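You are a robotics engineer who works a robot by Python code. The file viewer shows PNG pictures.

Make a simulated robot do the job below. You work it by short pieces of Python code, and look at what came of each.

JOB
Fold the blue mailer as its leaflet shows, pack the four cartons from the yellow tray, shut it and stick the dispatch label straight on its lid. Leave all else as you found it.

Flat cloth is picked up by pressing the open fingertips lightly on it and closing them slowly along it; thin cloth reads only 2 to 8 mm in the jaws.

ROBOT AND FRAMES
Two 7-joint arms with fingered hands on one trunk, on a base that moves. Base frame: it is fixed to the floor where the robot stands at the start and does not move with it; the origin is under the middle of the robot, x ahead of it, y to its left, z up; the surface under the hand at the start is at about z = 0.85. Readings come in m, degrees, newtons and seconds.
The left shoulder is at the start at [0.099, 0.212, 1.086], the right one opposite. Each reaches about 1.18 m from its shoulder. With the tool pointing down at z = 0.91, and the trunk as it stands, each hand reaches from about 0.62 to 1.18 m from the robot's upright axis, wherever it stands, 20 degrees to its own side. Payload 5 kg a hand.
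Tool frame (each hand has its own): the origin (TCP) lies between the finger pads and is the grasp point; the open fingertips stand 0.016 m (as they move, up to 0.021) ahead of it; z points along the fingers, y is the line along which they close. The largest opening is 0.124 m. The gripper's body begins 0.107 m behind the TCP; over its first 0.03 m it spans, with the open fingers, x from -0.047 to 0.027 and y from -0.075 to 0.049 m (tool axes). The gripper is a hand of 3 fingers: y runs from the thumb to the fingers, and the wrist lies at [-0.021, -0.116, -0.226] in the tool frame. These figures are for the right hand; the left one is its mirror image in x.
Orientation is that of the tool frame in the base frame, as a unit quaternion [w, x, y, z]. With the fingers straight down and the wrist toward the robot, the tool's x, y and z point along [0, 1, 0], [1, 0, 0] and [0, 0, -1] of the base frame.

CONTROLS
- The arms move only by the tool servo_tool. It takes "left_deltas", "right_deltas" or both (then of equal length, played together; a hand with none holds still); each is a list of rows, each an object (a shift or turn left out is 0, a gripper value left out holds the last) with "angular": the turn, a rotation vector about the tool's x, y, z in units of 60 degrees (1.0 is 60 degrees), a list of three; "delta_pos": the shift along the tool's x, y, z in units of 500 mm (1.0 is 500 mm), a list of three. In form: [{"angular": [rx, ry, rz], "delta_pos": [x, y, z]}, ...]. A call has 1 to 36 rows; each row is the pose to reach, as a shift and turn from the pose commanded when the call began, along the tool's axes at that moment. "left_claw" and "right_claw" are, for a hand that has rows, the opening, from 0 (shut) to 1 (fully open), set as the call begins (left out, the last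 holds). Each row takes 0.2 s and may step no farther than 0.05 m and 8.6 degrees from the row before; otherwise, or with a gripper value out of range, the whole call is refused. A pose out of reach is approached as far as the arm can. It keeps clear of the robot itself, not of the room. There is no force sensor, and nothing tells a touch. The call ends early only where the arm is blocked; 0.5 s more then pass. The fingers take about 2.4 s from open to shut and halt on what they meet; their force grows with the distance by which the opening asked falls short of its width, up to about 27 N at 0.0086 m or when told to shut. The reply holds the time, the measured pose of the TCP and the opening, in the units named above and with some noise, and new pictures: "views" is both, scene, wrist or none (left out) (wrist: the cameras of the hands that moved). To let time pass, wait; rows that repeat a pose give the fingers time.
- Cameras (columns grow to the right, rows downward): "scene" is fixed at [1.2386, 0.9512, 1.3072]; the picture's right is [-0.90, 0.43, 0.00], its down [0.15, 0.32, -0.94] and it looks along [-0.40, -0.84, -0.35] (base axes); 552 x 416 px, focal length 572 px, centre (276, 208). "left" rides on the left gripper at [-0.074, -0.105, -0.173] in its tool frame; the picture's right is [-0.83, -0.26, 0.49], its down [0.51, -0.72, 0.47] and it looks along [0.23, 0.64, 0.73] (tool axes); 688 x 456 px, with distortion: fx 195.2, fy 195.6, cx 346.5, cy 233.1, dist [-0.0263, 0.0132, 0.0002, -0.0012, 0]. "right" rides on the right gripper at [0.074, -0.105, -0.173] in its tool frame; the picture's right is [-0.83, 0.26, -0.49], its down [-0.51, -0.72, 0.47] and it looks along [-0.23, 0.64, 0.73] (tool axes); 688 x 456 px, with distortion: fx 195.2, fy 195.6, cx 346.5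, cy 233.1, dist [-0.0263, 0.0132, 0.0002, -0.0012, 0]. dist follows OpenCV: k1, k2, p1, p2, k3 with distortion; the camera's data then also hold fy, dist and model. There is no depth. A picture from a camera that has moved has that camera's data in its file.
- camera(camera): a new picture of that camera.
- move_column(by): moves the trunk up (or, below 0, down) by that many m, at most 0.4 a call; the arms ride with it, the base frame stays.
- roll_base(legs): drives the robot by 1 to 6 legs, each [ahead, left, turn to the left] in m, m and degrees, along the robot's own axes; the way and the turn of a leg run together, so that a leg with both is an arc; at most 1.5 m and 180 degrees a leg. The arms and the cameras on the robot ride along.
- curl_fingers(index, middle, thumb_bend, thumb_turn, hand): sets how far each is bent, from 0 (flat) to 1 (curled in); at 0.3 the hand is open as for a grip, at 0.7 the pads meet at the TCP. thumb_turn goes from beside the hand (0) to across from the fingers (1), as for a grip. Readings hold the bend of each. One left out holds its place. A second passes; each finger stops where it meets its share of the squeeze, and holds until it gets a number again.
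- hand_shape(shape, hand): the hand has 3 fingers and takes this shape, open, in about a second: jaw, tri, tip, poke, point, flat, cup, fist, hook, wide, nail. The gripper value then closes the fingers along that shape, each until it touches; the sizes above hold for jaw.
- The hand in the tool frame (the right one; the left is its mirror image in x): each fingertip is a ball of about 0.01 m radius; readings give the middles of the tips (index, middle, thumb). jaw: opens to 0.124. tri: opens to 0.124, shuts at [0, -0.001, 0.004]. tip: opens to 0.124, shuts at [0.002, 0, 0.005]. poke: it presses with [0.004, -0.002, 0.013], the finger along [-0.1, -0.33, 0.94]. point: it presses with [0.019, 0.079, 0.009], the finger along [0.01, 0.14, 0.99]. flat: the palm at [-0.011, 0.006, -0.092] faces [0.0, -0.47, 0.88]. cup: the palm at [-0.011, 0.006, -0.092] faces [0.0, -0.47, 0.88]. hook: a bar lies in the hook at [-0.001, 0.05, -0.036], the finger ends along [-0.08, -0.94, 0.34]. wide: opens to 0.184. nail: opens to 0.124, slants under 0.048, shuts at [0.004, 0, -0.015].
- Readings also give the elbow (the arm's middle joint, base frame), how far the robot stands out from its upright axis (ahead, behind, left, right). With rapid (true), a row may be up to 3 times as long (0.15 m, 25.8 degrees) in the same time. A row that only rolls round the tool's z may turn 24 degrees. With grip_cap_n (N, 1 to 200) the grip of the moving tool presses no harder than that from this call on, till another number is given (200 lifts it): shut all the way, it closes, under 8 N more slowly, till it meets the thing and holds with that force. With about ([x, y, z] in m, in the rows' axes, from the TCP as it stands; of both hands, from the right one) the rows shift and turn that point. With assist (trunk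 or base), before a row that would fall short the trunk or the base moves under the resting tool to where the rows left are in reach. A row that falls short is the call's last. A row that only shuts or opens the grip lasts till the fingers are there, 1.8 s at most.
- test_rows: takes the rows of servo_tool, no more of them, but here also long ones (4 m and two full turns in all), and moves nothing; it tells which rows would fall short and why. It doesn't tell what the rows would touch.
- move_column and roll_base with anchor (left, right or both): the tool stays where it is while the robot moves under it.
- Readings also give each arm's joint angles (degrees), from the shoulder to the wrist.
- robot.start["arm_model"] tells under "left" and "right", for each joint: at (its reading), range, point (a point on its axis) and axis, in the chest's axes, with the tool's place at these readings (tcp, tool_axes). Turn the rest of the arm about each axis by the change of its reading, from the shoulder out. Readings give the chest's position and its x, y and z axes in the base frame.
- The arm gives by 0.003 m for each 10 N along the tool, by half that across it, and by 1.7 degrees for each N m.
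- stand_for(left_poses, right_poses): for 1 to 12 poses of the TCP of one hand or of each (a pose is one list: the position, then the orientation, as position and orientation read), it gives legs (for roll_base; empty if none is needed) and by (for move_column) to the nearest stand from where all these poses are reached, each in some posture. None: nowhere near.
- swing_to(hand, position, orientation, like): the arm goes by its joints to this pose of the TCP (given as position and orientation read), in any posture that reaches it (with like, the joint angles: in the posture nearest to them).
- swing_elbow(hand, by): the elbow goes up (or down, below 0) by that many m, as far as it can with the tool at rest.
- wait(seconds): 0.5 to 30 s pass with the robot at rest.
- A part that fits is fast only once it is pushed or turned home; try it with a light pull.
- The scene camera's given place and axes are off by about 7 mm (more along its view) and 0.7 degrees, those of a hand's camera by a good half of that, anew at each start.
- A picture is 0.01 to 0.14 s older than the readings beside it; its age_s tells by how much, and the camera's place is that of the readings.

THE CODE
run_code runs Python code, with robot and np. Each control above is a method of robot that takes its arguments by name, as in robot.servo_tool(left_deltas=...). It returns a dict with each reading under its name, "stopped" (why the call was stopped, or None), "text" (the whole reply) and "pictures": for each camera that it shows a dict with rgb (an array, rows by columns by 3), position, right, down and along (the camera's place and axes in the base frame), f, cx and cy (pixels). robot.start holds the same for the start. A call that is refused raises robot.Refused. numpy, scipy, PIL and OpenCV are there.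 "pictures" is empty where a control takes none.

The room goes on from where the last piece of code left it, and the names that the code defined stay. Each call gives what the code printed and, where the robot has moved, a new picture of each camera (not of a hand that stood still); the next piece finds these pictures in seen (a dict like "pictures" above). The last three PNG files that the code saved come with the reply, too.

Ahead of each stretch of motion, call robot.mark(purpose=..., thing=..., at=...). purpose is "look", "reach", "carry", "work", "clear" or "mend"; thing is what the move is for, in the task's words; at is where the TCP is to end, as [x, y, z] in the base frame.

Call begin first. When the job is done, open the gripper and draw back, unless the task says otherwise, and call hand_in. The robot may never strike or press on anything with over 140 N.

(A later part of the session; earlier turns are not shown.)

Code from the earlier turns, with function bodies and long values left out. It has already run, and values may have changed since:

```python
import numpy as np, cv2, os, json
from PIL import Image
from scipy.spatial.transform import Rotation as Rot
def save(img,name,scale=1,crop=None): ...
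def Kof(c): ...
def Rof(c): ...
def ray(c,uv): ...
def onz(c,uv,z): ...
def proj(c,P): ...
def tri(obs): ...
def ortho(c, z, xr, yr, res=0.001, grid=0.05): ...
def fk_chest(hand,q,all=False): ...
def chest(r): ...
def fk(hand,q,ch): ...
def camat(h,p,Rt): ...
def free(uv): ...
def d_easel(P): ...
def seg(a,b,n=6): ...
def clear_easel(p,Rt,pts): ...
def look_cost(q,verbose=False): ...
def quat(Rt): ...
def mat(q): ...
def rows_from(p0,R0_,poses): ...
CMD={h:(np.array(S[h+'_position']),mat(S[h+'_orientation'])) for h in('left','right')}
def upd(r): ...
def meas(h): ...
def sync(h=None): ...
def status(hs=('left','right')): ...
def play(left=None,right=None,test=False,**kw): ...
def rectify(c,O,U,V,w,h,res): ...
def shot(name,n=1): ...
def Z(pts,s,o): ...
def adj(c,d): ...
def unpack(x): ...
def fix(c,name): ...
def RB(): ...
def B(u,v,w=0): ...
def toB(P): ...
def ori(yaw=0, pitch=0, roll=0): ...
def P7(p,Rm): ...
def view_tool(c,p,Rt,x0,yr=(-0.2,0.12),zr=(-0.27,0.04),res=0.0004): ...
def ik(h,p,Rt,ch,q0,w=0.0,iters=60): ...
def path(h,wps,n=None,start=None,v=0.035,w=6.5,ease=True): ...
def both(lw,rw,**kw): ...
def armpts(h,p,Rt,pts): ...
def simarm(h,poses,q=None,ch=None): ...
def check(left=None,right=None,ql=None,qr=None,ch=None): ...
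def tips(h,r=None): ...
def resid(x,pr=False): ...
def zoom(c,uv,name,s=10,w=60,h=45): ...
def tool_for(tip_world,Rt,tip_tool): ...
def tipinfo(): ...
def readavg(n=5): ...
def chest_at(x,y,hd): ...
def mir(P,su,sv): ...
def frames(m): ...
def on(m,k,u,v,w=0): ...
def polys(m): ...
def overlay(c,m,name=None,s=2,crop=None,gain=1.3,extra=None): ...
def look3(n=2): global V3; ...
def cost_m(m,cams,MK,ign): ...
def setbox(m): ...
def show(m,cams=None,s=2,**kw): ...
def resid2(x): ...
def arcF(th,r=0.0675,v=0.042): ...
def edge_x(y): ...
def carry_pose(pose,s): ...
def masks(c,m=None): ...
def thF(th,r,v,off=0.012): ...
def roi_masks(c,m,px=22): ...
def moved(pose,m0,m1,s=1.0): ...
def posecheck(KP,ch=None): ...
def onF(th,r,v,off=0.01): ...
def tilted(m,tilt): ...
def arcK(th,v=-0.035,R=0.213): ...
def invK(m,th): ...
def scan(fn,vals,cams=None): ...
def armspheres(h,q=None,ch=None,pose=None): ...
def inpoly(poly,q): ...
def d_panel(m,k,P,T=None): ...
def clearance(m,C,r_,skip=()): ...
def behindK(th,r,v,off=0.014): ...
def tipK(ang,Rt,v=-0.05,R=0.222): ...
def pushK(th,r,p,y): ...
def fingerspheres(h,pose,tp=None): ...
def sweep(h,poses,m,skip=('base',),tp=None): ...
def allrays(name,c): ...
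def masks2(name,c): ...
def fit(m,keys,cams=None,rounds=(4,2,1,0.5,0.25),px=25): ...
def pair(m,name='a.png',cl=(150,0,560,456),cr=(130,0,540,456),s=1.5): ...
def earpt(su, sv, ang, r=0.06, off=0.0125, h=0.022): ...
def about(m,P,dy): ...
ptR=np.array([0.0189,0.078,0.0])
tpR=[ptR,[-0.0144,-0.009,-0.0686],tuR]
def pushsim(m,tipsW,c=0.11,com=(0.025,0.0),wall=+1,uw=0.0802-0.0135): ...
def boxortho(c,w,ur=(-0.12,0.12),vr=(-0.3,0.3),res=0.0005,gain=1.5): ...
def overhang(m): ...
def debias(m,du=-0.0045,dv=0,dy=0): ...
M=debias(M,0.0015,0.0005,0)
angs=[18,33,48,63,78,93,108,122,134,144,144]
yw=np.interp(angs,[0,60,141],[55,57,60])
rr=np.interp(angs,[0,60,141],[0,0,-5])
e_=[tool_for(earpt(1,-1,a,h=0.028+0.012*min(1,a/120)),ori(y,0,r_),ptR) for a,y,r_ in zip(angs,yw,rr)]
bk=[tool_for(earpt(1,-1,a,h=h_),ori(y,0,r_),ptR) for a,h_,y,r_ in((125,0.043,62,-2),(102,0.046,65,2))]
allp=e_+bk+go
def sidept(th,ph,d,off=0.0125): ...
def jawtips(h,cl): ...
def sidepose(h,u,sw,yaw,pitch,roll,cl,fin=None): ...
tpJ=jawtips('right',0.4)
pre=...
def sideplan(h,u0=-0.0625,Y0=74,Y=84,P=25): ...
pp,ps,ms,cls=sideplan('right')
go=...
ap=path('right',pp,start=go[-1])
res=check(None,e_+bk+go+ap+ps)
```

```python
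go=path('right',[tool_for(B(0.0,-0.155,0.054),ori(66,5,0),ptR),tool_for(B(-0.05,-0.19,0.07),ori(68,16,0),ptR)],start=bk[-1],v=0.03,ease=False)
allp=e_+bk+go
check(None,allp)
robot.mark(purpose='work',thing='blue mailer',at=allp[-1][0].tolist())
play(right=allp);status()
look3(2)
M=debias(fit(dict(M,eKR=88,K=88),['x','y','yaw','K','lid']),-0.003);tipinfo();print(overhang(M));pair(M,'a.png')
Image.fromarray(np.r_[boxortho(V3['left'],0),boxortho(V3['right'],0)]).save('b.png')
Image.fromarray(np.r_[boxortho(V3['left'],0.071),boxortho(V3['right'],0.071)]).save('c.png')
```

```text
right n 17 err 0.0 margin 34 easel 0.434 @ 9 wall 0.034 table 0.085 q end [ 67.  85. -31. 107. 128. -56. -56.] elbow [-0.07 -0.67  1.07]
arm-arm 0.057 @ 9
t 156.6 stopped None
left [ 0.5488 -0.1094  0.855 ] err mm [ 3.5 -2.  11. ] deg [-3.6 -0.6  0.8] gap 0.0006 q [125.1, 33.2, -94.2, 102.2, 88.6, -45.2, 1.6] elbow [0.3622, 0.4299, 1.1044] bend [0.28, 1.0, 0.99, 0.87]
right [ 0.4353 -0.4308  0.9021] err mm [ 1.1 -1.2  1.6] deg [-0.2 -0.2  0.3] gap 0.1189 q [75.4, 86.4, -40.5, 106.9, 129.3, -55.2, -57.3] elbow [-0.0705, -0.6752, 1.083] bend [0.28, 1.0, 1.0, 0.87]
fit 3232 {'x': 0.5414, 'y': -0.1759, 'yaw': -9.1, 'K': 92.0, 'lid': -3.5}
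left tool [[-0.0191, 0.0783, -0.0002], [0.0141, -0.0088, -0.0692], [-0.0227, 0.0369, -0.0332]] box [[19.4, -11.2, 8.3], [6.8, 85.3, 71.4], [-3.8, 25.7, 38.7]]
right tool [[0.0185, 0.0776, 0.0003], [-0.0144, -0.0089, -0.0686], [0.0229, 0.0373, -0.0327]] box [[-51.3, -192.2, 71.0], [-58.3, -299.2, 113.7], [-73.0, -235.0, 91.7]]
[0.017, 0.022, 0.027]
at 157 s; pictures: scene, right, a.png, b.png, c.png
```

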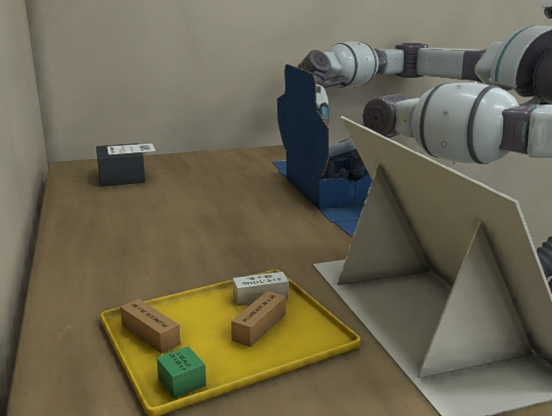

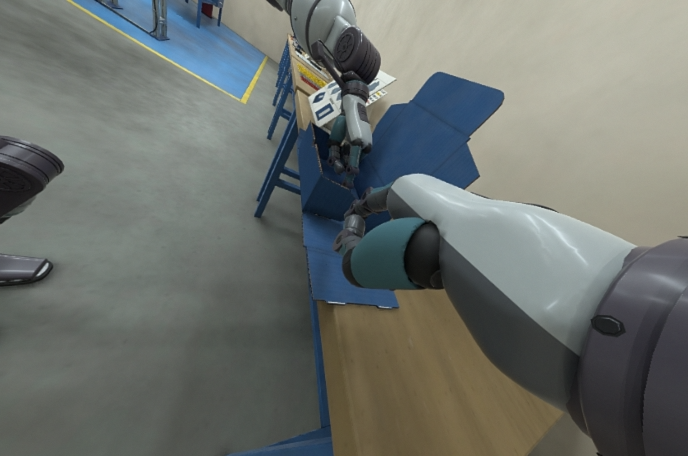

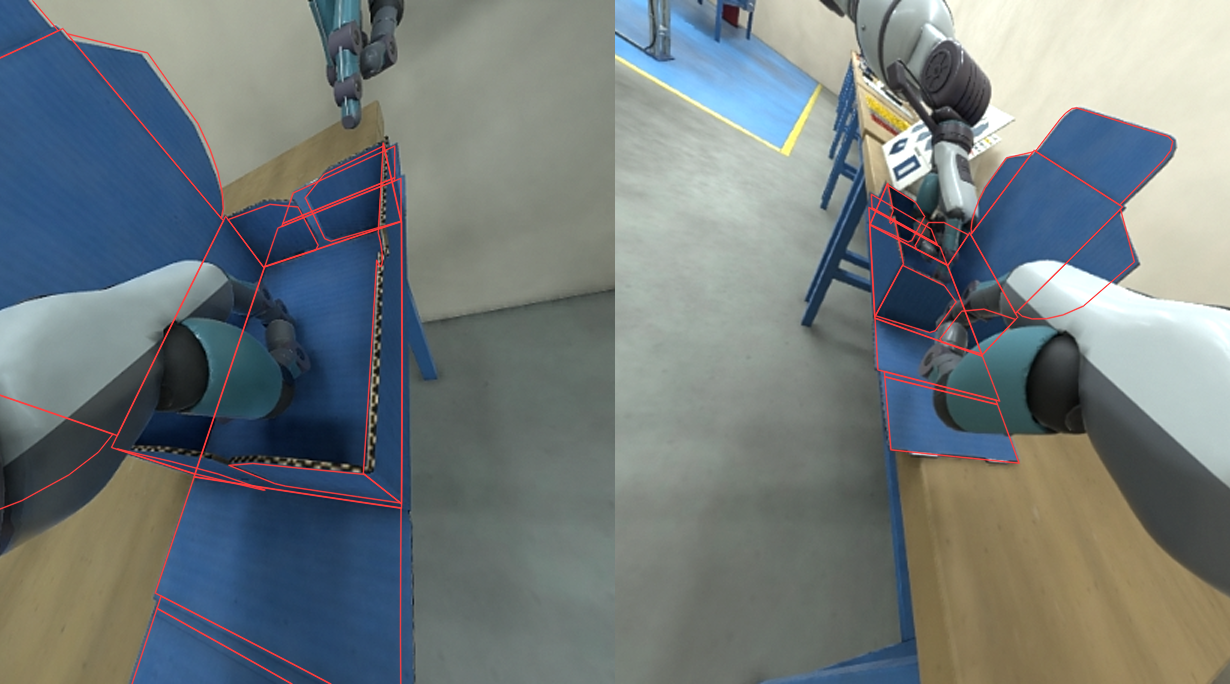

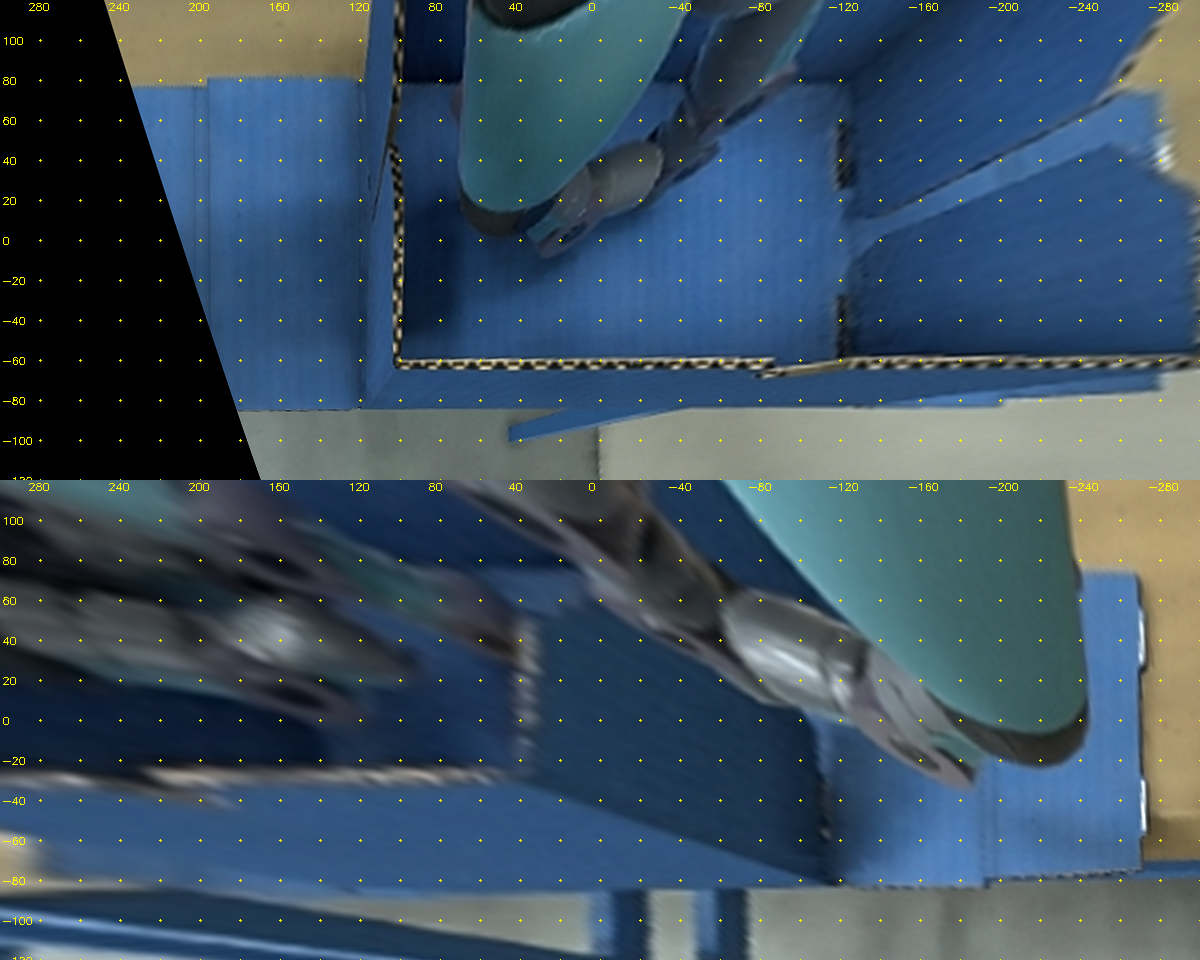

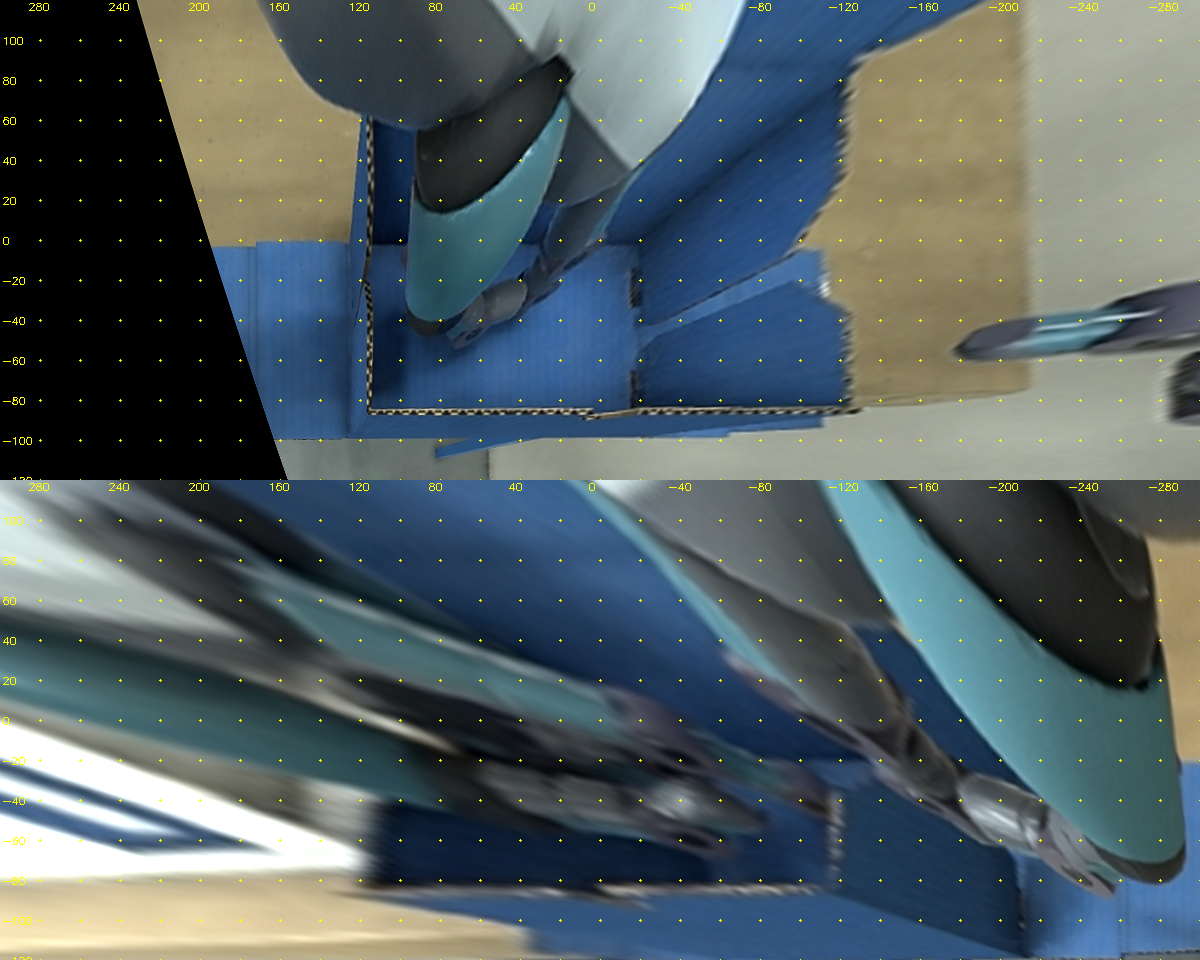

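```python
M=debias(dict(M,F=89,K=89,lid=0,eKR=90,eFR=90,eKL=90),-0.0012)
def d_table(C):
    dx=(edge_x(C[:,1])-C[:,0])*np.cos(np.radians(8));dz=C[:,2]-0.850;dzz=np.maximum(dz,0.80-C[:,2])
    return np.where((dx>0)&(dzz>0),np.hypot(dx,dzz),np.maximum(dx,dzz))
def tablecheck(h,poses,tps):
    out=[]
    for i,(q,e,pts,mg,p,Rt) in enumerate(simarm(h,poses)):
        C,r_=armspheres(h,q);C2,r2=fingerspheres(h,(p,Rt),tps[i] if len(tps)!=3 or np.ndim(tps)==3 else tps);d=d_table(np.r_[C,C2])-np.r_[r_,r2];out.append((round(float(d.min()),3),int(d.argmin())))
    print('table',out)
def sideplan(h,u0=-0.0625,Y0=72,Y=84,P=25):
    c='R' if h=='right' else 'L'
    pre=[((0.235,0.038),u0-0.020,Y0-2,34),((0.254,-0.003),u0-0.036,Y0,47),((0.258,-0.033),u0-0.028,Y0,52),((0.257,-0.036),u0-0.003,Y0,52)]
    K_=[ # th, ph, d, u, yaw,pitch,claw,fin
     (-6,0,0.055,u0,Y0,52,1,1),(2,0,0.053,u0,Y0+1,52,1,1),(11,3,0.050,u0,Y0+2,50,1,1),(20,8,0.048,u0+0.002,Y0+3,47,1,1),(30,14,0.046,u0+0.005,Y0+5,44,1,1),(39,18,0.045,u0+0.009,Y0+6,40,1,1),
     (48,20,0.044,u0+0.013,Y0+7,37,0.92,1),(56,22,0.044,u0+0.018,Y0+8,34,0.835,1),(64,24,0.044,u0+0.024,Y0+9,31,0.75,1),(72,27,0.044,u0+0.031,Y0+10,29,0.667,1),(79,31,0.044,u0+0.039,Y,27,0.583,1),(85,37,0.045,u0+0.047,Y,26,0.5,1),(90,45,0.046,u0+0.054,Y,P,0.42,1),
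     (90,58,0.046,u0+0.060,Y,P,0.4,1),(90,72,0.047,u0+0.065,Y,P,0.4,1),(90,86,0.047,u0+0.069,Y,P,0.4,1),(90,99,0.047,u0+0.071,Y,P-2,0.4,1),(90,112,0.047,u0+0.072,Y,P-8,0.4,1),(90,125,0.047,u0+0.072,Y,P-14,0.4,1)]
    pp=[sidepose(h,u,sw,y,p,0,1,1) for sw,u,y,p in pre]
    ps=[sidepose(h,k[3],sidept(*k[:3]),k[4],k[5],0,k[6],k[7]) for k in K_]
    return pp,ps,[dict(M,**{'S'+c:k[0],'I'+c:k[1]}) for k in K_],[k[6] for k in K_]
pp,ps,ms,cls=sideplan('right',-0.0625)
ap=path('right',pp,v=0.03,ease=False)
check(None,ap+ps);sweep('right',ap,M,tp=jawtips('right',1));tablecheck('right',ap+ps,[jawtips('right',c) for c in [1]*len(ap)+cls])
print(overhang(M));play(right=ap+ps,test=True);
```

```text
right n 26 err 0.1884 margin 0 easel 0.381 @ 25 wall 0.026 table -0.126 q end [ 87.  57. -37. 102. 107. -77. -43.] elbow [ 0.11 -0.6   0.96]
arm-arm 0.023 @ 25
right [(0.048, 'IR', 18), (0.039, 'IR', 18), (0.027, 'IR', 18), (0.017, 'IR', 18), (0.016, 'IR', 18), (0.025, 'IR', 18), (0.024, 'IR', 21)]
table [(0.05, 18), (0.045, 18), (0.043, 18), (0.04, 18), (0.041, 18), (0.035, 18), (0.008, 18), (0.005, 18), (0.005, 18), (0.012, 18), (0.033, 18), (0.041, 19), (0.036, 19), (0.034, 19), (0.042, 19), (0.055, 19), (0.066, 19), (0.076, 19), (0.082, 19), (0.084, 19), (0.078, 19), (0.069, 19), (0.058, 19), (0.049, 19), (0.044, 19), (0.04, 19)]
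[0.019, 0.023, 0.028]
every row is in reach
right fingertips at the last pose, as now bent (base frame): [[0.513, -0.197, 0.93], [0.518, -0.301, 0.982], [0.496, -0.241, 0.955]]
at 157 s; pictures: scene
```

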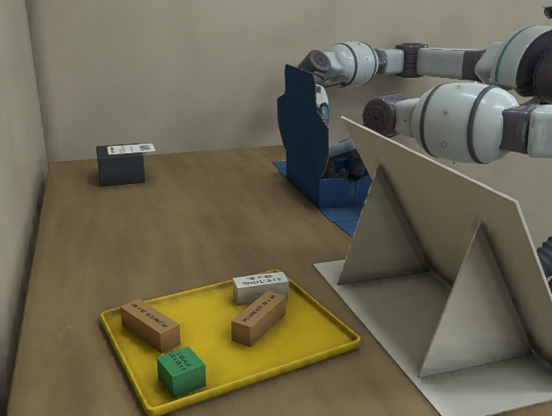

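```python
robot.mark(purpose='reach',thing='blue mailer',at=ap[-1][0].tolist())
r=robot.hand_shape(shape='jaw',hand='right');upd(r);tipinfo()
r=play(right=ap[:-1]);status();tipinfo()
look3(2);pair(M,'a.png',cl=(250,0,560,300),cr=(130,0,540,300),s=1.8)
```

```text
left tool [[-0.0191, 0.0783, -0.0002], [0.0141, -0.0088, -0.0692], [-0.0227, 0.0369, -0.0332]] box [[20.1, -11.8, 8.4], [7.6, 84.7, 71.5], [-3.0, 25.1, 38.8]]
right tool [[0.0092, 0.0716, 0.0043], [-0.0155, 0.0611, 0.0058], [0.0024, -0.0632, 0.0048]] box [[-43.8, -201.0, 66.5], [-24.3, -219.1, 62.3], [-84.7, -324.0, 29.0]]
t 161.6 stopped None
left [ 0.5484 -0.1099  0.8551] err mm [ 3.1 -2.5 11.1] deg [-3.6 -0.7  0.8] gap 0.119 q [124.9, 33.1, -94.3, 102.1, 88.6, -45.1, 1.5] elbow [0.3644, 0.4283, 1.1062] bend [0.28, 1.0, 0.99, 0.87]
right [ 0.3682 -0.4518  0.7703] err mm [-1.  -0.9  3.2] deg [ 0.  -0.1 -0.2] gap 0.1197 q [29.9, 36.9, 27.2, 94.6, 123.8, -86.0, -74.9] elbow [-0.1162, -0.4978, 0.7323] bend [0.31, 0.3, 0.32, 0.97]
left tool [[-0.0191, 0.0783, -0.0002], [0.0141, -0.0088, -0.0692], [-0.0227, 0.0369, -0.0332]] box [[20.2, -11.8, 8.4], [7.6, 84.7, 71.5], [-2.9, 25.1, 38.8]]
right tool [[0.0092, 0.0716, 0.0043], [-0.0159, 0.073, 0.0048], [0.0004, -0.0729, 0.0016]] box [[-117.0, -251.4, -28.3], [-92.7, -258.1, -27.5], [-137.2, -341.7, -139.8]]
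at 162 s; pictures: scene, right, left, a.png
```

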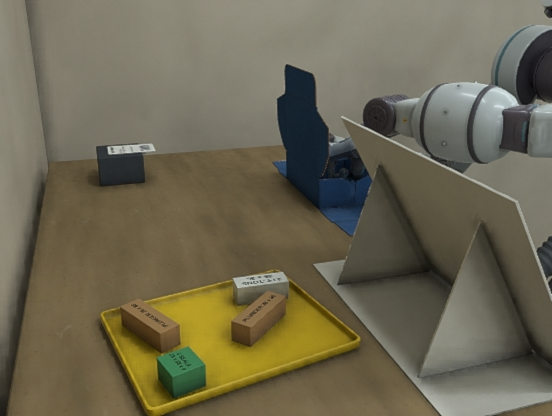

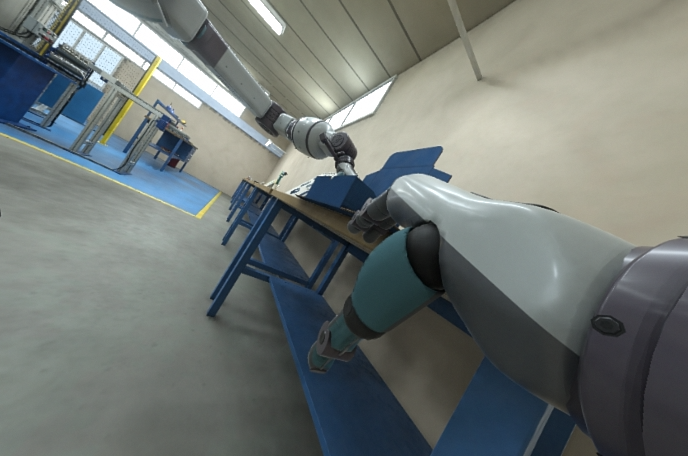

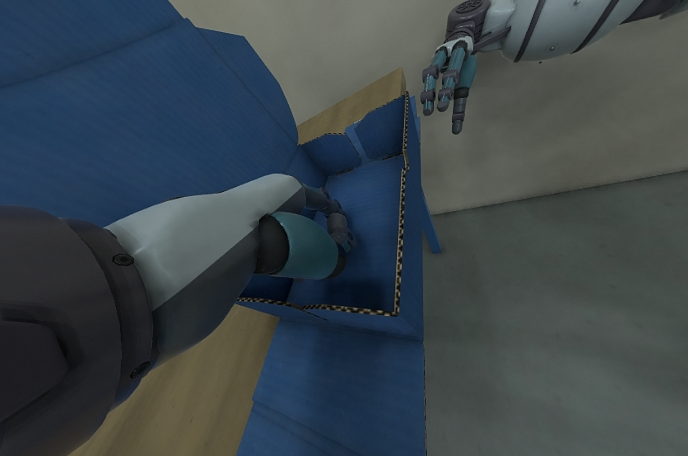

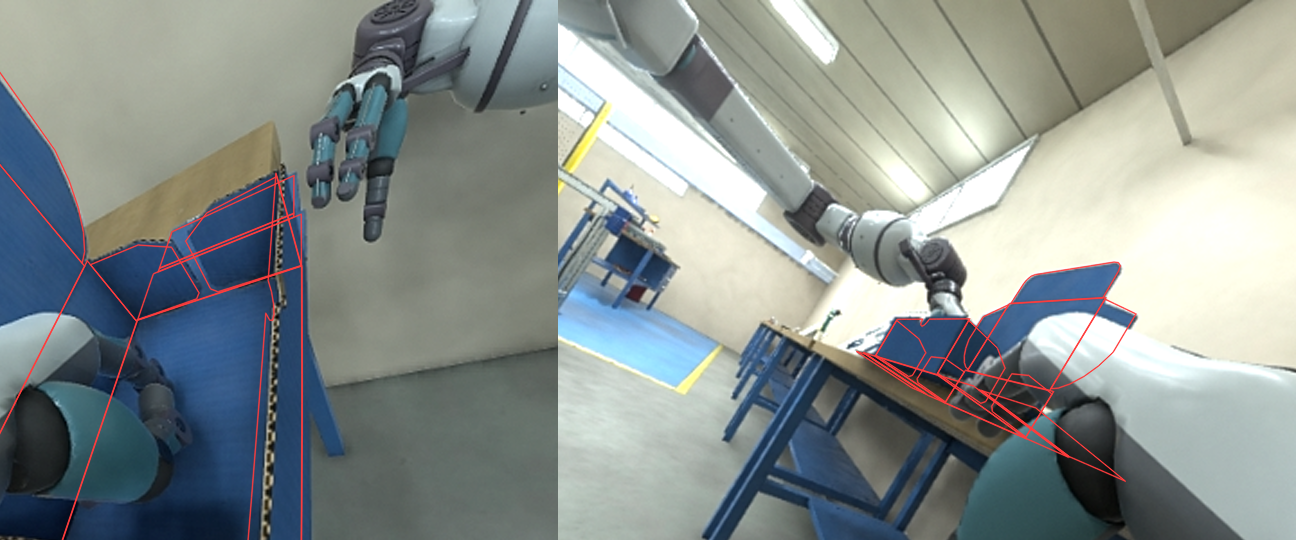

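```python
seq=[sidepose('right',-0.078,(0.258,-0.040),72,52,0,1,1),sidepose('right',-0.063,(0.257,-0.040),72,52,0,1,1)]+ps[:5]
robot.mark(purpose='work',thing='blue mailer',at=ps[-1][0].tolist())
r=play(right=seq);status();tipinfo()
look3(2);pair(ms[4],'a.png',cl=(250,0,560,300),cr=(130,0,540,300),s=1.8)
```

```text
t 164.2 stopped None
left [ 0.5489 -0.1093  0.8551] err mm [ 3.6 -1.9 11.1] deg [-3.6 -0.6  0.7] gap 0.119 q [124.9, 33.1, -94.3, 102.1, 88.6, -45.1, 1.5] elbow [0.3644, 0.4283, 1.1062] bend [0.28, 1.0, 0.99, 0.87]
right [ 0.409  -0.4401  0.8728] err mm [ 0.6 -1.4  4.2] deg [-0.1 -0.   0.1] gap 0.1169 q [40.3, 46.3, 20.2, 97.4, 123.0, -85.5, -63.9] elbow [-0.0561, -0.5545, 0.7912] bend [0.31, 0.3, 0.33, 0.97]
left tool [[-0.019, 0.0773, -0.0001], [0.0141, -0.0088, -0.0692], [-0.0227, 0.0369, -0.0332]] box [[20.1, -10.2, 8.3], [8.1, 85.4, 71.5], [-2.6, 25.8, 38.8]]
right tool [[0.0092, 0.0716, 0.0043], [-0.0152, 0.0718, 0.0046], [0.001, -0.0721, 0.0019]] box [[-81.5, -226.6, 67.4], [-57.6, -231.8, 67.3], [-96.9, -331.0, -30.6]]
at 165 s; pictures: scene, right, left, a.png
```

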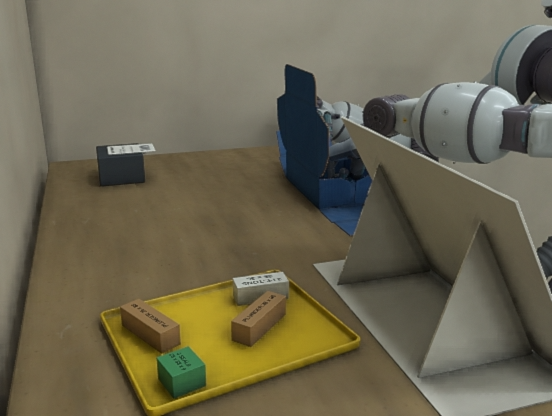

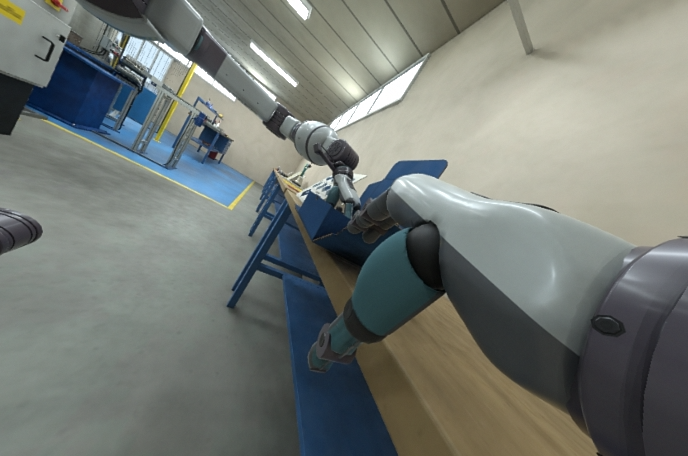

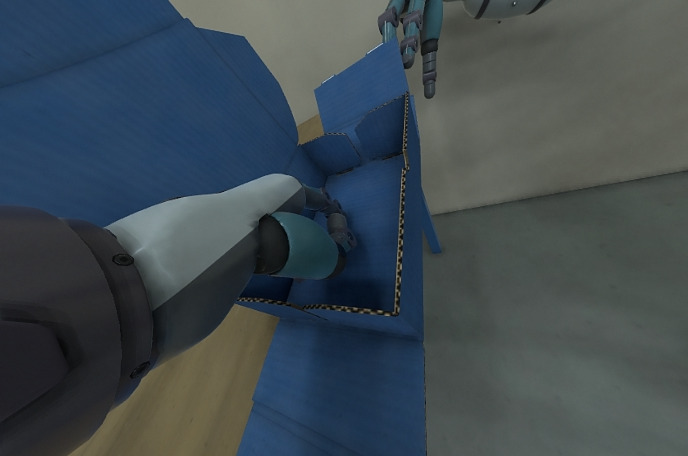

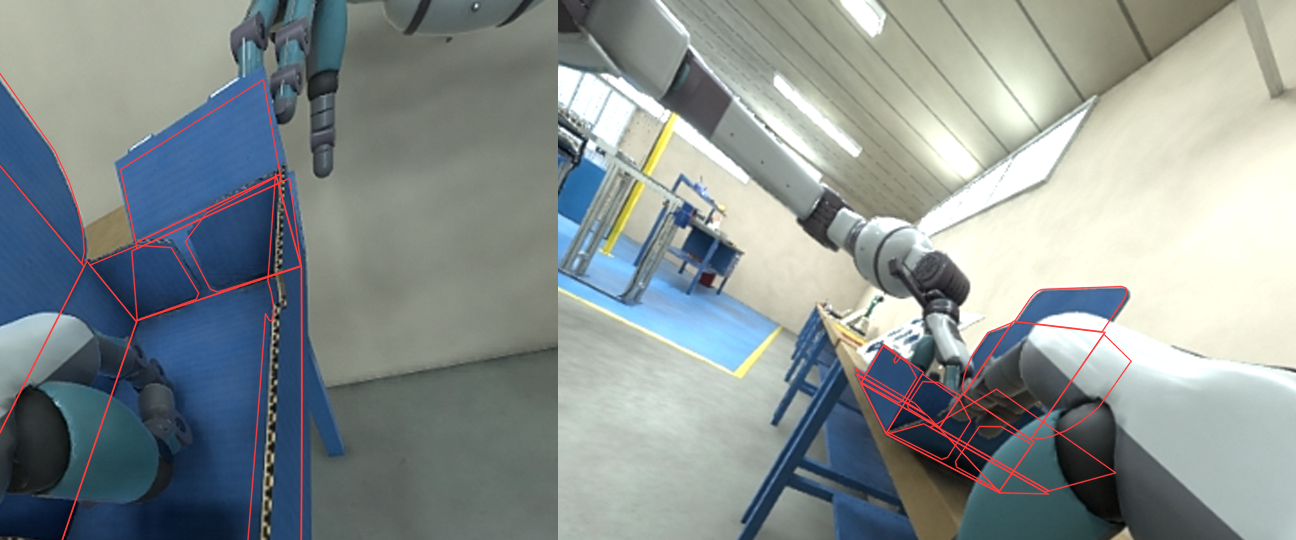

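```python
def side2(h,u0=-0.0575,Y=88,P=25,Y0=84,dw=-0.003):
    c='R' if h=='right' else 'L'
    K_=[(38,17,0.045,u0,Y0,41,4,0.95),(46,19,0.044,u0+0.001,90,38,7,0.87),(54,21,0.044,u0+0.004,93,35,8,0.79),(62,23,0.044,u0+0.011,94,32,8,0.71),(70,26,0.044,u0+0.020,93,29,6,0.62),(78,30,0.044,u0+0.031,91,27,4,0.54),(85,36,0.045,u0+0.042,90,26,2,0.46),(90,45,0.046,u0+0.051,Y,P,0,0.4),
     (90,58,0.046,u0+0.057,Y,P,0,0.4),(90,72,0.047,u0+0.061,Y,P,0,0.4),(90,86,0.047,u0+0.064,Y,P,0,0.4),(90,99,0.047,u0+0.066,Y,P-2,0,0.4),(90,112,0.047,u0+0.067,Y,P-8,0,0.4),(90,125,0.047,u0+0.067,Y,P-14,0,0.4)]
    ps=[sidepose(h,k[3],sidept(*k[:3])+[0,dw],k[4],k[5],k[6],k[7],1) for k in K_]
    return ps,[dict(M,**{'S'+c:k[0],'I'+c:k[1]}) for k in K_],[k[7] for k in K_]
ps,ms,cls=side2('right')
def steps(h,ps):
    P=[CMD[h]]+list(ps);print('steps',[(round(float(np.linalg.norm(a[0]-b[0])),3),round(float(np.degrees(Rot.from_matrix(a[1].T@b[1]).magnitude())),1)) for a,b in zip(P[:-1],P[1:])])
steps('right',ps)
check(None,ps);tablecheck('right',ps,[jawtips('right',c) for c in cls])
for (p,Rt),cl in zip(ps,cls): print((toB(p+np.array(jawtips('right',cl))@Rt.T)*1000).round().tolist())
sweep('right',ps,ms,skip=('base','IR','PR','SR'),tp=jawtips('right',0.45))
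print(toB(tips('left')))
play(right=ps,test=True);
```

```text
steps [(0.022, 8.5), (0.025, 7.1), (0.025, 4.1), (0.025, 3.0), (0.027, 3.8), (0.027, 3.6), (0.027, 2.5), (0.024, 3.0), (0.013, 0.0), (0.013, 0.0), (0.013, 0.0), (0.011, 2.0), (0.008, 6.0), (0.008, 6.0)]
right n 14 err 0.0 margin 26 easel 0.382 @ 13 wall 0.1 table -0.098 q end [ 88.  57. -39. 100. 109. -79. -48.] elbow [ 0.12 -0.6   0.96]
arm-arm 0.024 @ 13
table [(0.022, 19), (0.011, 19), (0.027, 19), (0.045, 19), (0.062, 19), (0.074, 19), (0.08, 19), (0.082, 19), (0.075, 19), (0.066, 19), (0.055, 19), (0.046, 19), (0.041, 19), (0.037, 19)]
[[-82.0, -216.0, 74.0], [-57.0, -218.0, 76.0], [-78.0, -322.0, -14.0]]
[[-81.0, -205.0, 86.0], [-56.0, -205.0, 89.0], [-63.0, -306.0, 11.0]]
[[-78.0, -191.0, 98.0], [-53.0, -189.0, 101.0], [-55.0, -287.0, 34.0]]
[[-71.0, -174.0, 107.0], [-46.0, -172.0, 110.0], [-48.0, -265.0, 53.0]]
[[-62.0, -155.0, 114.0], [-38.0, -153.0, 117.0], [-44.0, -240.0, 70.0]]
[[-51.0, -133.0, 119.0], [-27.0, -133.0, 121.0], [-38.0, -212.0, 82.0]]
[[-40.0, -112.0, 120.0], [-16.0, -112.0, 121.0], [-30.0, -182.0, 88.0]]
[[-31.0, -93.0, 117.0], [-6.0, -93.0, 117.0], [-25.0, -157.0, 90.0]]
[[-25.0, -83.0, 111.0], [-1.0, -84.0, 111.0], [-19.0, -148.0, 83.0]]
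[[-21.0, -74.0, 102.0], [4.0, -75.0, 102.0], [-15.0, -139.0, 74.0]]
[[-18.0, -68.0, 91.0], [7.0, -69.0, 91.0], [-12.0, -133.0, 63.0]]
[[-16.0, -65.0, 79.0], [9.0, -66.0, 79.0], [-10.0, -131.0, 54.0]]
[[-15.0, -65.0, 68.0], [10.0, -66.0, 68.0], [-9.0, -133.0, 49.0]]
[[-15.0, -67.0, 56.0], [9.0, -68.0, 56.0], [-9.0, -137.0, 45.0]]
right [(0.107, 'eFR', 17), (0.093, 'eFR', 17), (0.078, 'eFR', 18), (0.063, 'eFR', 17), (0.05, 'eFR', 17), (0.041, 'eFR', 17), (0.042, 'eFR', 17), (0.035, 'eFR', 19), (0.025, 'eFR', 19), (0.015, 'eFR', 19), (0.006, 'eFR', 19), (0.004, 'eFR', 19), (0.006, 'eFR', 19), (0.01, 'eFR', 19)]
[[ 0.02011151 -0.01021998  0.00827787]
 [ 0.00813232  0.08542798  0.07145695]
 [-0.0025594   0.02578137  0.03879659]]
every row is in reach
right fingertips at the last pose, as now bent (base frame): [[0.517, -0.207, 0.922], [0.541, -0.21, 0.921], [0.499, -0.347, 0.897]]
at 167 s; pictures: scene
```

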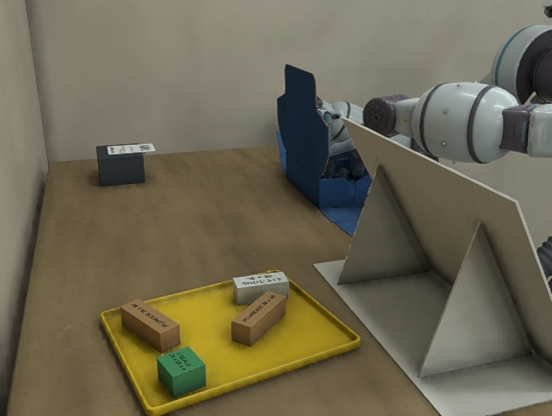

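```python
r=play(right=ps[:11],right_claw=0.4);status();tipinfo()
look3(2);pair(ms[10],'a.png',cl=(250,0,560,300),cr=(200,60,500,360),s=2)
```

```text
t 171.8 stopped None
left [ 0.5485 -0.1091  0.8551] err mm [ 3.2 -1.7 11.1] deg [-3.6 -0.7  0.7] gap 0.0 q [125.0, 33.1, -94.3, 102.1, 88.7, -45.2, 1.4] elbow [0.3644, 0.4283, 1.1062] bend [0.28, 1.0, 0.99, 0.87]
right [ 0.5087 -0.2771  0.9377] err mm [-1.4 -0.5  1.1] deg [-0.1 -0.3  0.2] gap 0.0496 q [73.3, 45.2, -12.4, 98.8, 108.1, -87.1, -48.5] elbow [0.1239, -0.5432, 0.8612] bend [0.52, 0.54, 0.55, 1.0]
left tool [[-0.0196, 0.0788, 0.0002], [0.0141, -0.0088, -0.0692], [-0.0227, 0.0369, -0.0332]] box [[19.9, -11.7, 8.1], [7.6, 85.5, 71.5], [-3.1, 25.9, 38.8]]
right tool [[0.0091, 0.0369, 0.0054], [-0.0164, 0.0349, 0.0053], [0.0002, -0.0361, 0.0041]] box [[-20.1, -69.1, 96.3], [5.4, -71.8, 95.7], [-13.1, -136.1, 66.7]]
at 172 s; pictures: scene, right, a.png
```

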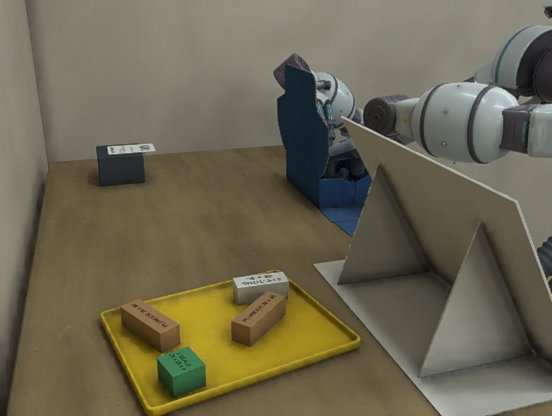

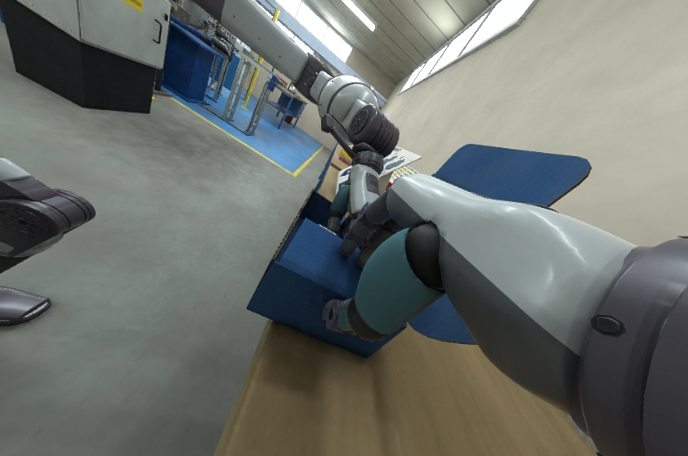

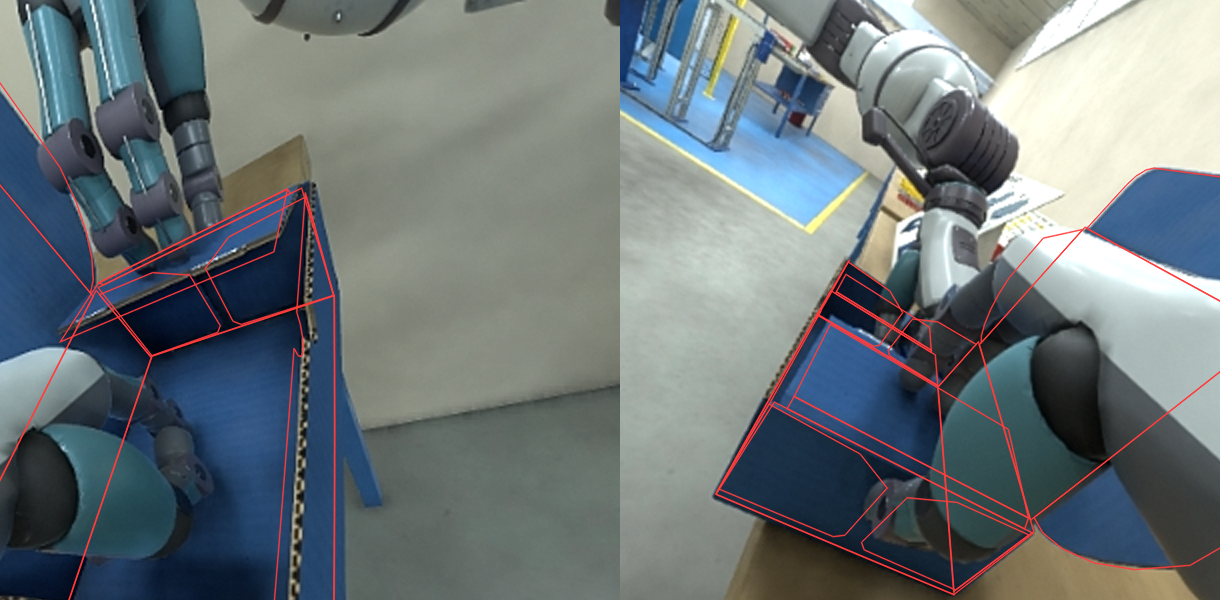

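```python
r=play(right=ps[11:]);tipinfo()
cur=toB(CMD['right'][0]);print(cur)
fin_=[(B(cur[0],-(abs(cur[1])+(0.1165-abs(cur[1]))*s),cur[2]+(0.033-cur[2])*s),ori(88+2*s,11*(1-s),0)) for s in(0.3,0.6,0.85,1,1,1)]
r=play(right=fin_,right_claw=0.0,grip_cap_n=200);status();tipinfo()
look3(2);M2=dict(M,SR=90,IR=180);pair(M2,'a.png',cl=(250,0,560,300),cr=(200,60,500,360),s=2)
```

```text
left tool [[-0.0188, 0.0778, -0.001], [0.0141, -0.0088, -0.0692], [-0.0227, 0.0369, -0.0332]] box [[20.4, -10.5, 8.9], [8.0, 85.4, 71.2], [-2.7, 25.8, 38.5]]
right tool [[0.0096, 0.0353, 0.0044], [-0.0164, 0.0349, 0.0053], [0.0002, -0.0361, 0.0041]] box [[-15.4, -69.7, 63.1], [10.6, -70.9, 62.2], [-8.4, -140.2, 50.1]]
[-0.00775357 -0.10386025  0.05929188]
t 174.6 stopped None
left [ 0.5485 -0.1095  0.8552] err mm [ 3.2 -2.1 11.2] deg [-3.7 -0.7  0.7] gap 0.119 q [125.0, 33.1, -94.3, 102.1, 88.6, -45.2, 1.5] elbow [0.3644, 0.4331, 1.1051] bend [0.28, 1.0, 0.99, 0.87]
right [ 0.5121 -0.2892  0.8865] err mm [ 1.  -0.2  1.5] deg [-0.  -0.1 -0.3] gap 0.0295 q [82.1, 46.6, -26.3, 100.2, 93.0, -96.3, -44.7] elbow [0.1539, -0.5485, 0.8996] bend [0.53, 0.54, 0.67, 1.0]
left tool [[-0.0194, 0.0772, 0.0007], [0.0141, -0.0088, -0.0692], [-0.0227, 0.0369, -0.0332]] box [[19.4, -10.6, 7.7], [7.6, 85.3, 71.6], [-3.0, 25.6, 38.9]]
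right tool [[0.0091, 0.0351, 0.0054], [-0.0164, 0.0349, 0.0053], [-0.0007, -0.0163, 0.004]] box [[-15.7, -81.4, 29.1], [9.8, -81.7, 29.2], [-6.1, -132.9, 30.5]]
at 175 s; pictures: scene, right, left, a.png
```

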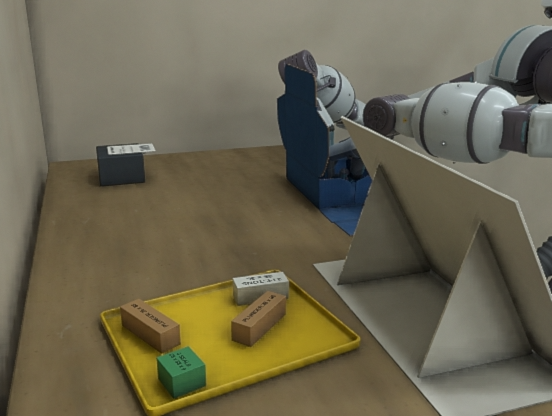

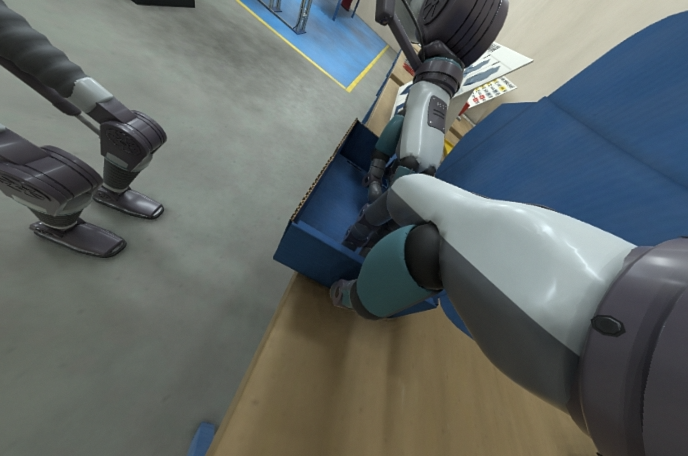

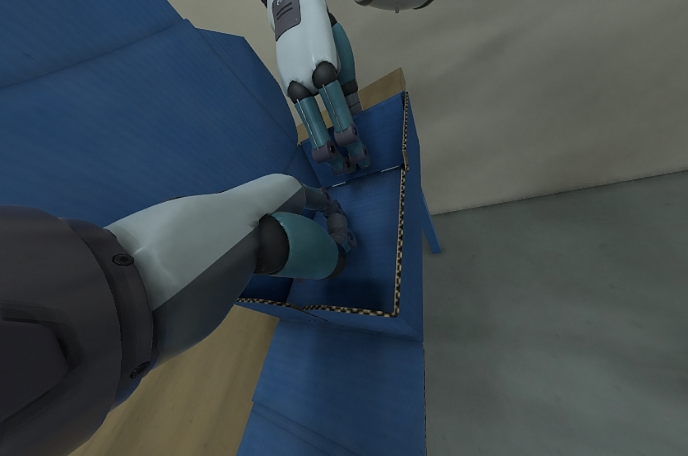

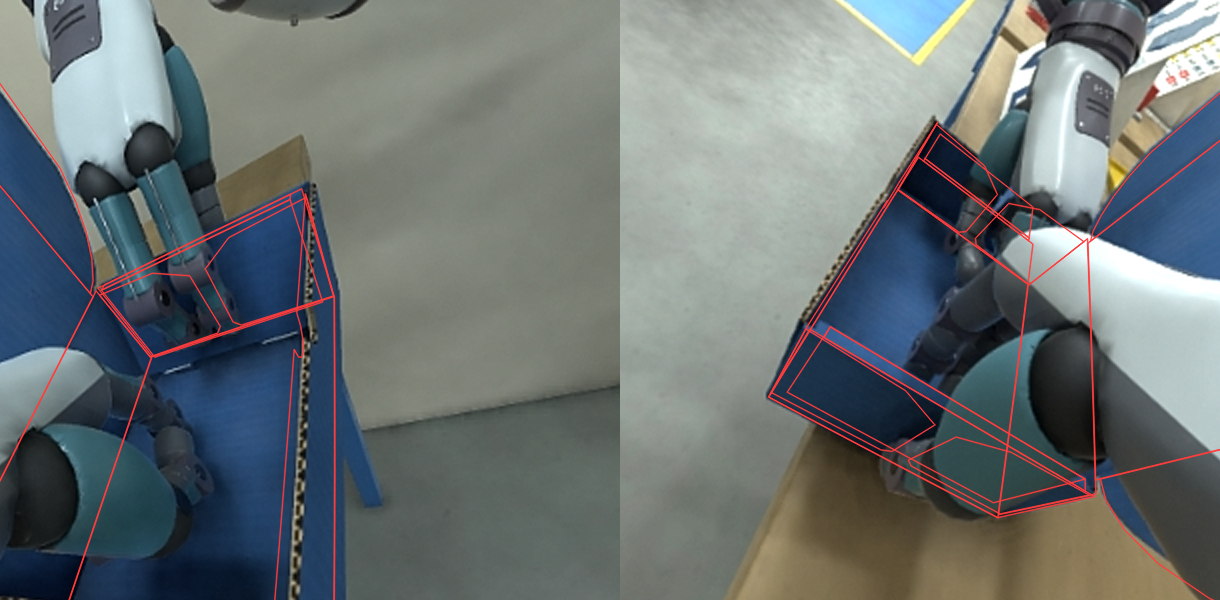

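```python
r=robot.wait(seconds=1.0);upd(r);status(('right',));tipinfo()
```

```text
t 175.7 stopped None
right [ 0.5119 -0.2903  0.886 ] err mm [ 0.8 -1.3  1. ] deg [ 0.   0.  -0.3] gap 0.0247 q [81.9, 46.7, -26.2, 100.2, 93.0, -96.3, -44.8] elbow [0.1507, -0.5486, 0.8984] bend [0.58, 0.58, 0.69, 1.0]
left tool [[-0.0181, 0.077, 0.001], [0.0141, -0.0088, -0.0692], [-0.0227, 0.0369, -0.0332]] box [[19.8, -10.4, 7.9], [7.3, 84.8, 72.0], [-3.5, 25.1, 39.5]]
right tool [[0.0074, 0.0277, 0.0039], [-0.0165, 0.0291, 0.004], [0.0003, -0.0107, 0.0031]] box [[-14.0, -89.9, 30.1], [9.9, -88.7, 30.0], [-7.1, -128.4, 30.9]]
at 176 s; pictures: scene
```

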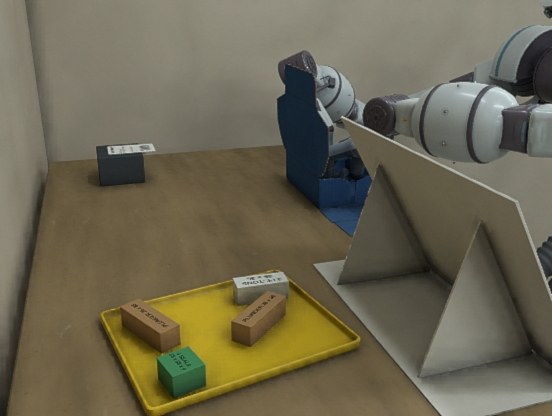

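```python
look3(3)
save(np.clip(V3['left']['rgb']*1.8,0,255).astype(np.uint8),'a.png',7,(280,80,440,210))
save(np.clip(V3['right']['rgb']*1.6,0,255).astype(np.uint8),'b.png',5,(260,160,460,340))
```

```text
at 176 s; pictures: a.png, b.png
```

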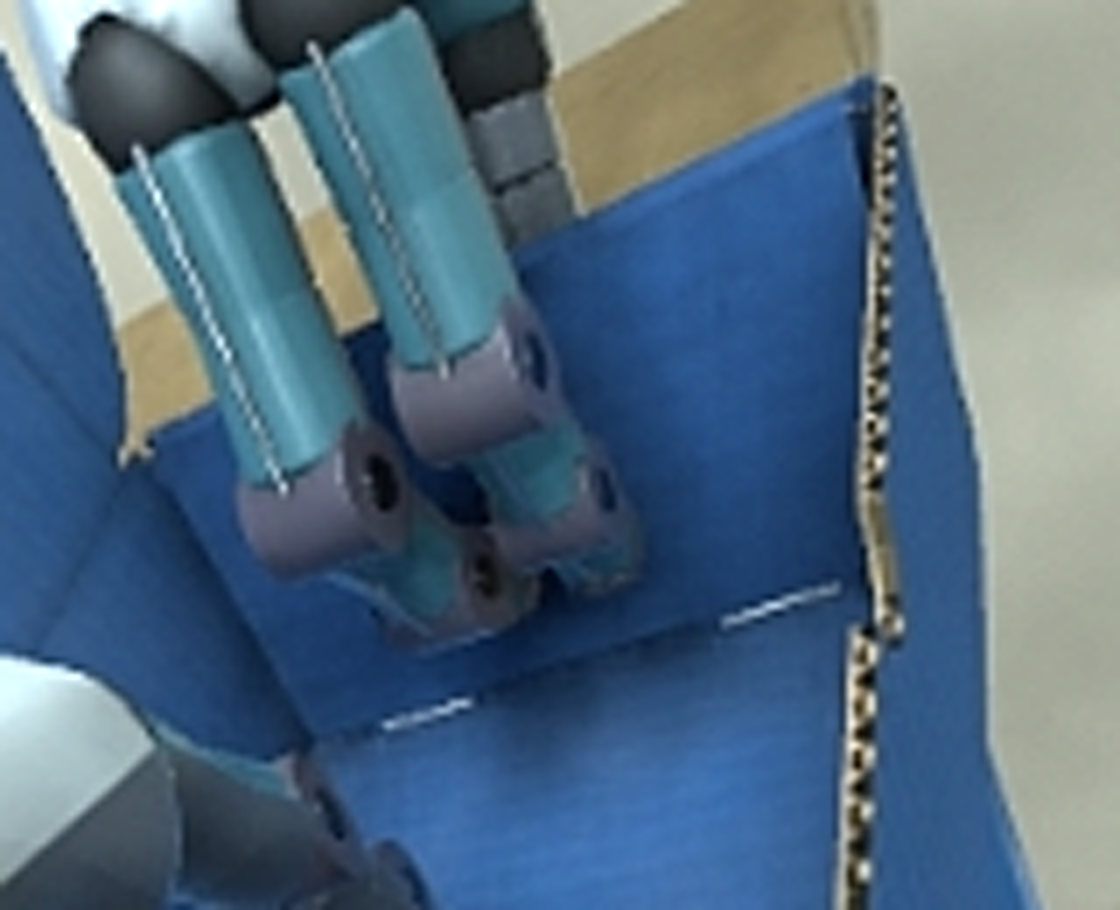

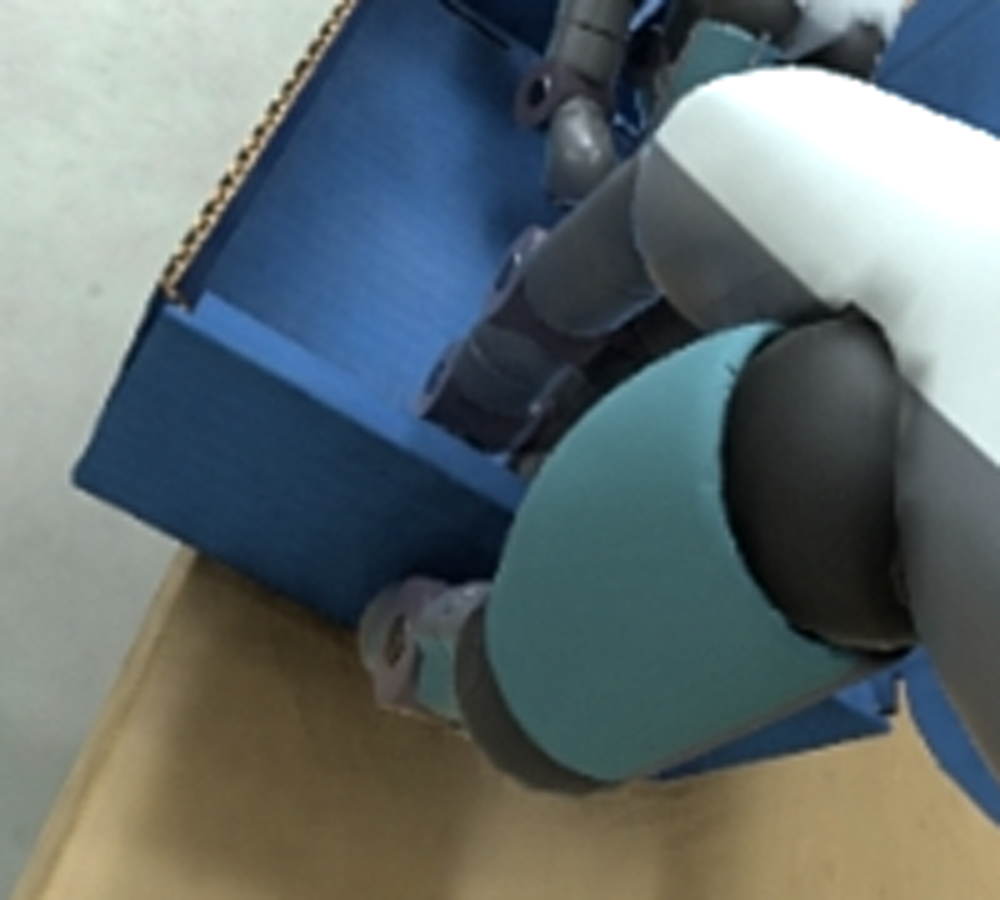

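```python
c=V3['left']
px=np.array([[385,725],[470,703],[725,627],[838,588],[310,745]])/7+[280,80]
for w in(0.0,0.003): print((toB(onz(c,px,0.852+w))*1000).round(1).tolist())
Image.fromarray(np.r_[boxortho(V3['left'],0,vr=(-0.2,0.05),res=0.00025,ur=(-0.09,0.09),gain=2)]).save('a.png')
r=robot.camera(camera='right');print(r['text'][:1500])
```

```text
[[54.9, -97.3, 0.0], [30.6, -95.9, 0.0], [-31.8, -95.5, 0.0], [-55.5, -97.0, 0.0], [78.1, -98.5, 0.0]]
[[51.9, -93.3, 3.0], [28.0, -91.9, 3.0], [-33.3, -91.5, 3.0], [-56.6, -93.0, 3.0], [74.7, -94.5, 3.0]]
taken
at 176 s; pictures: a.png
```

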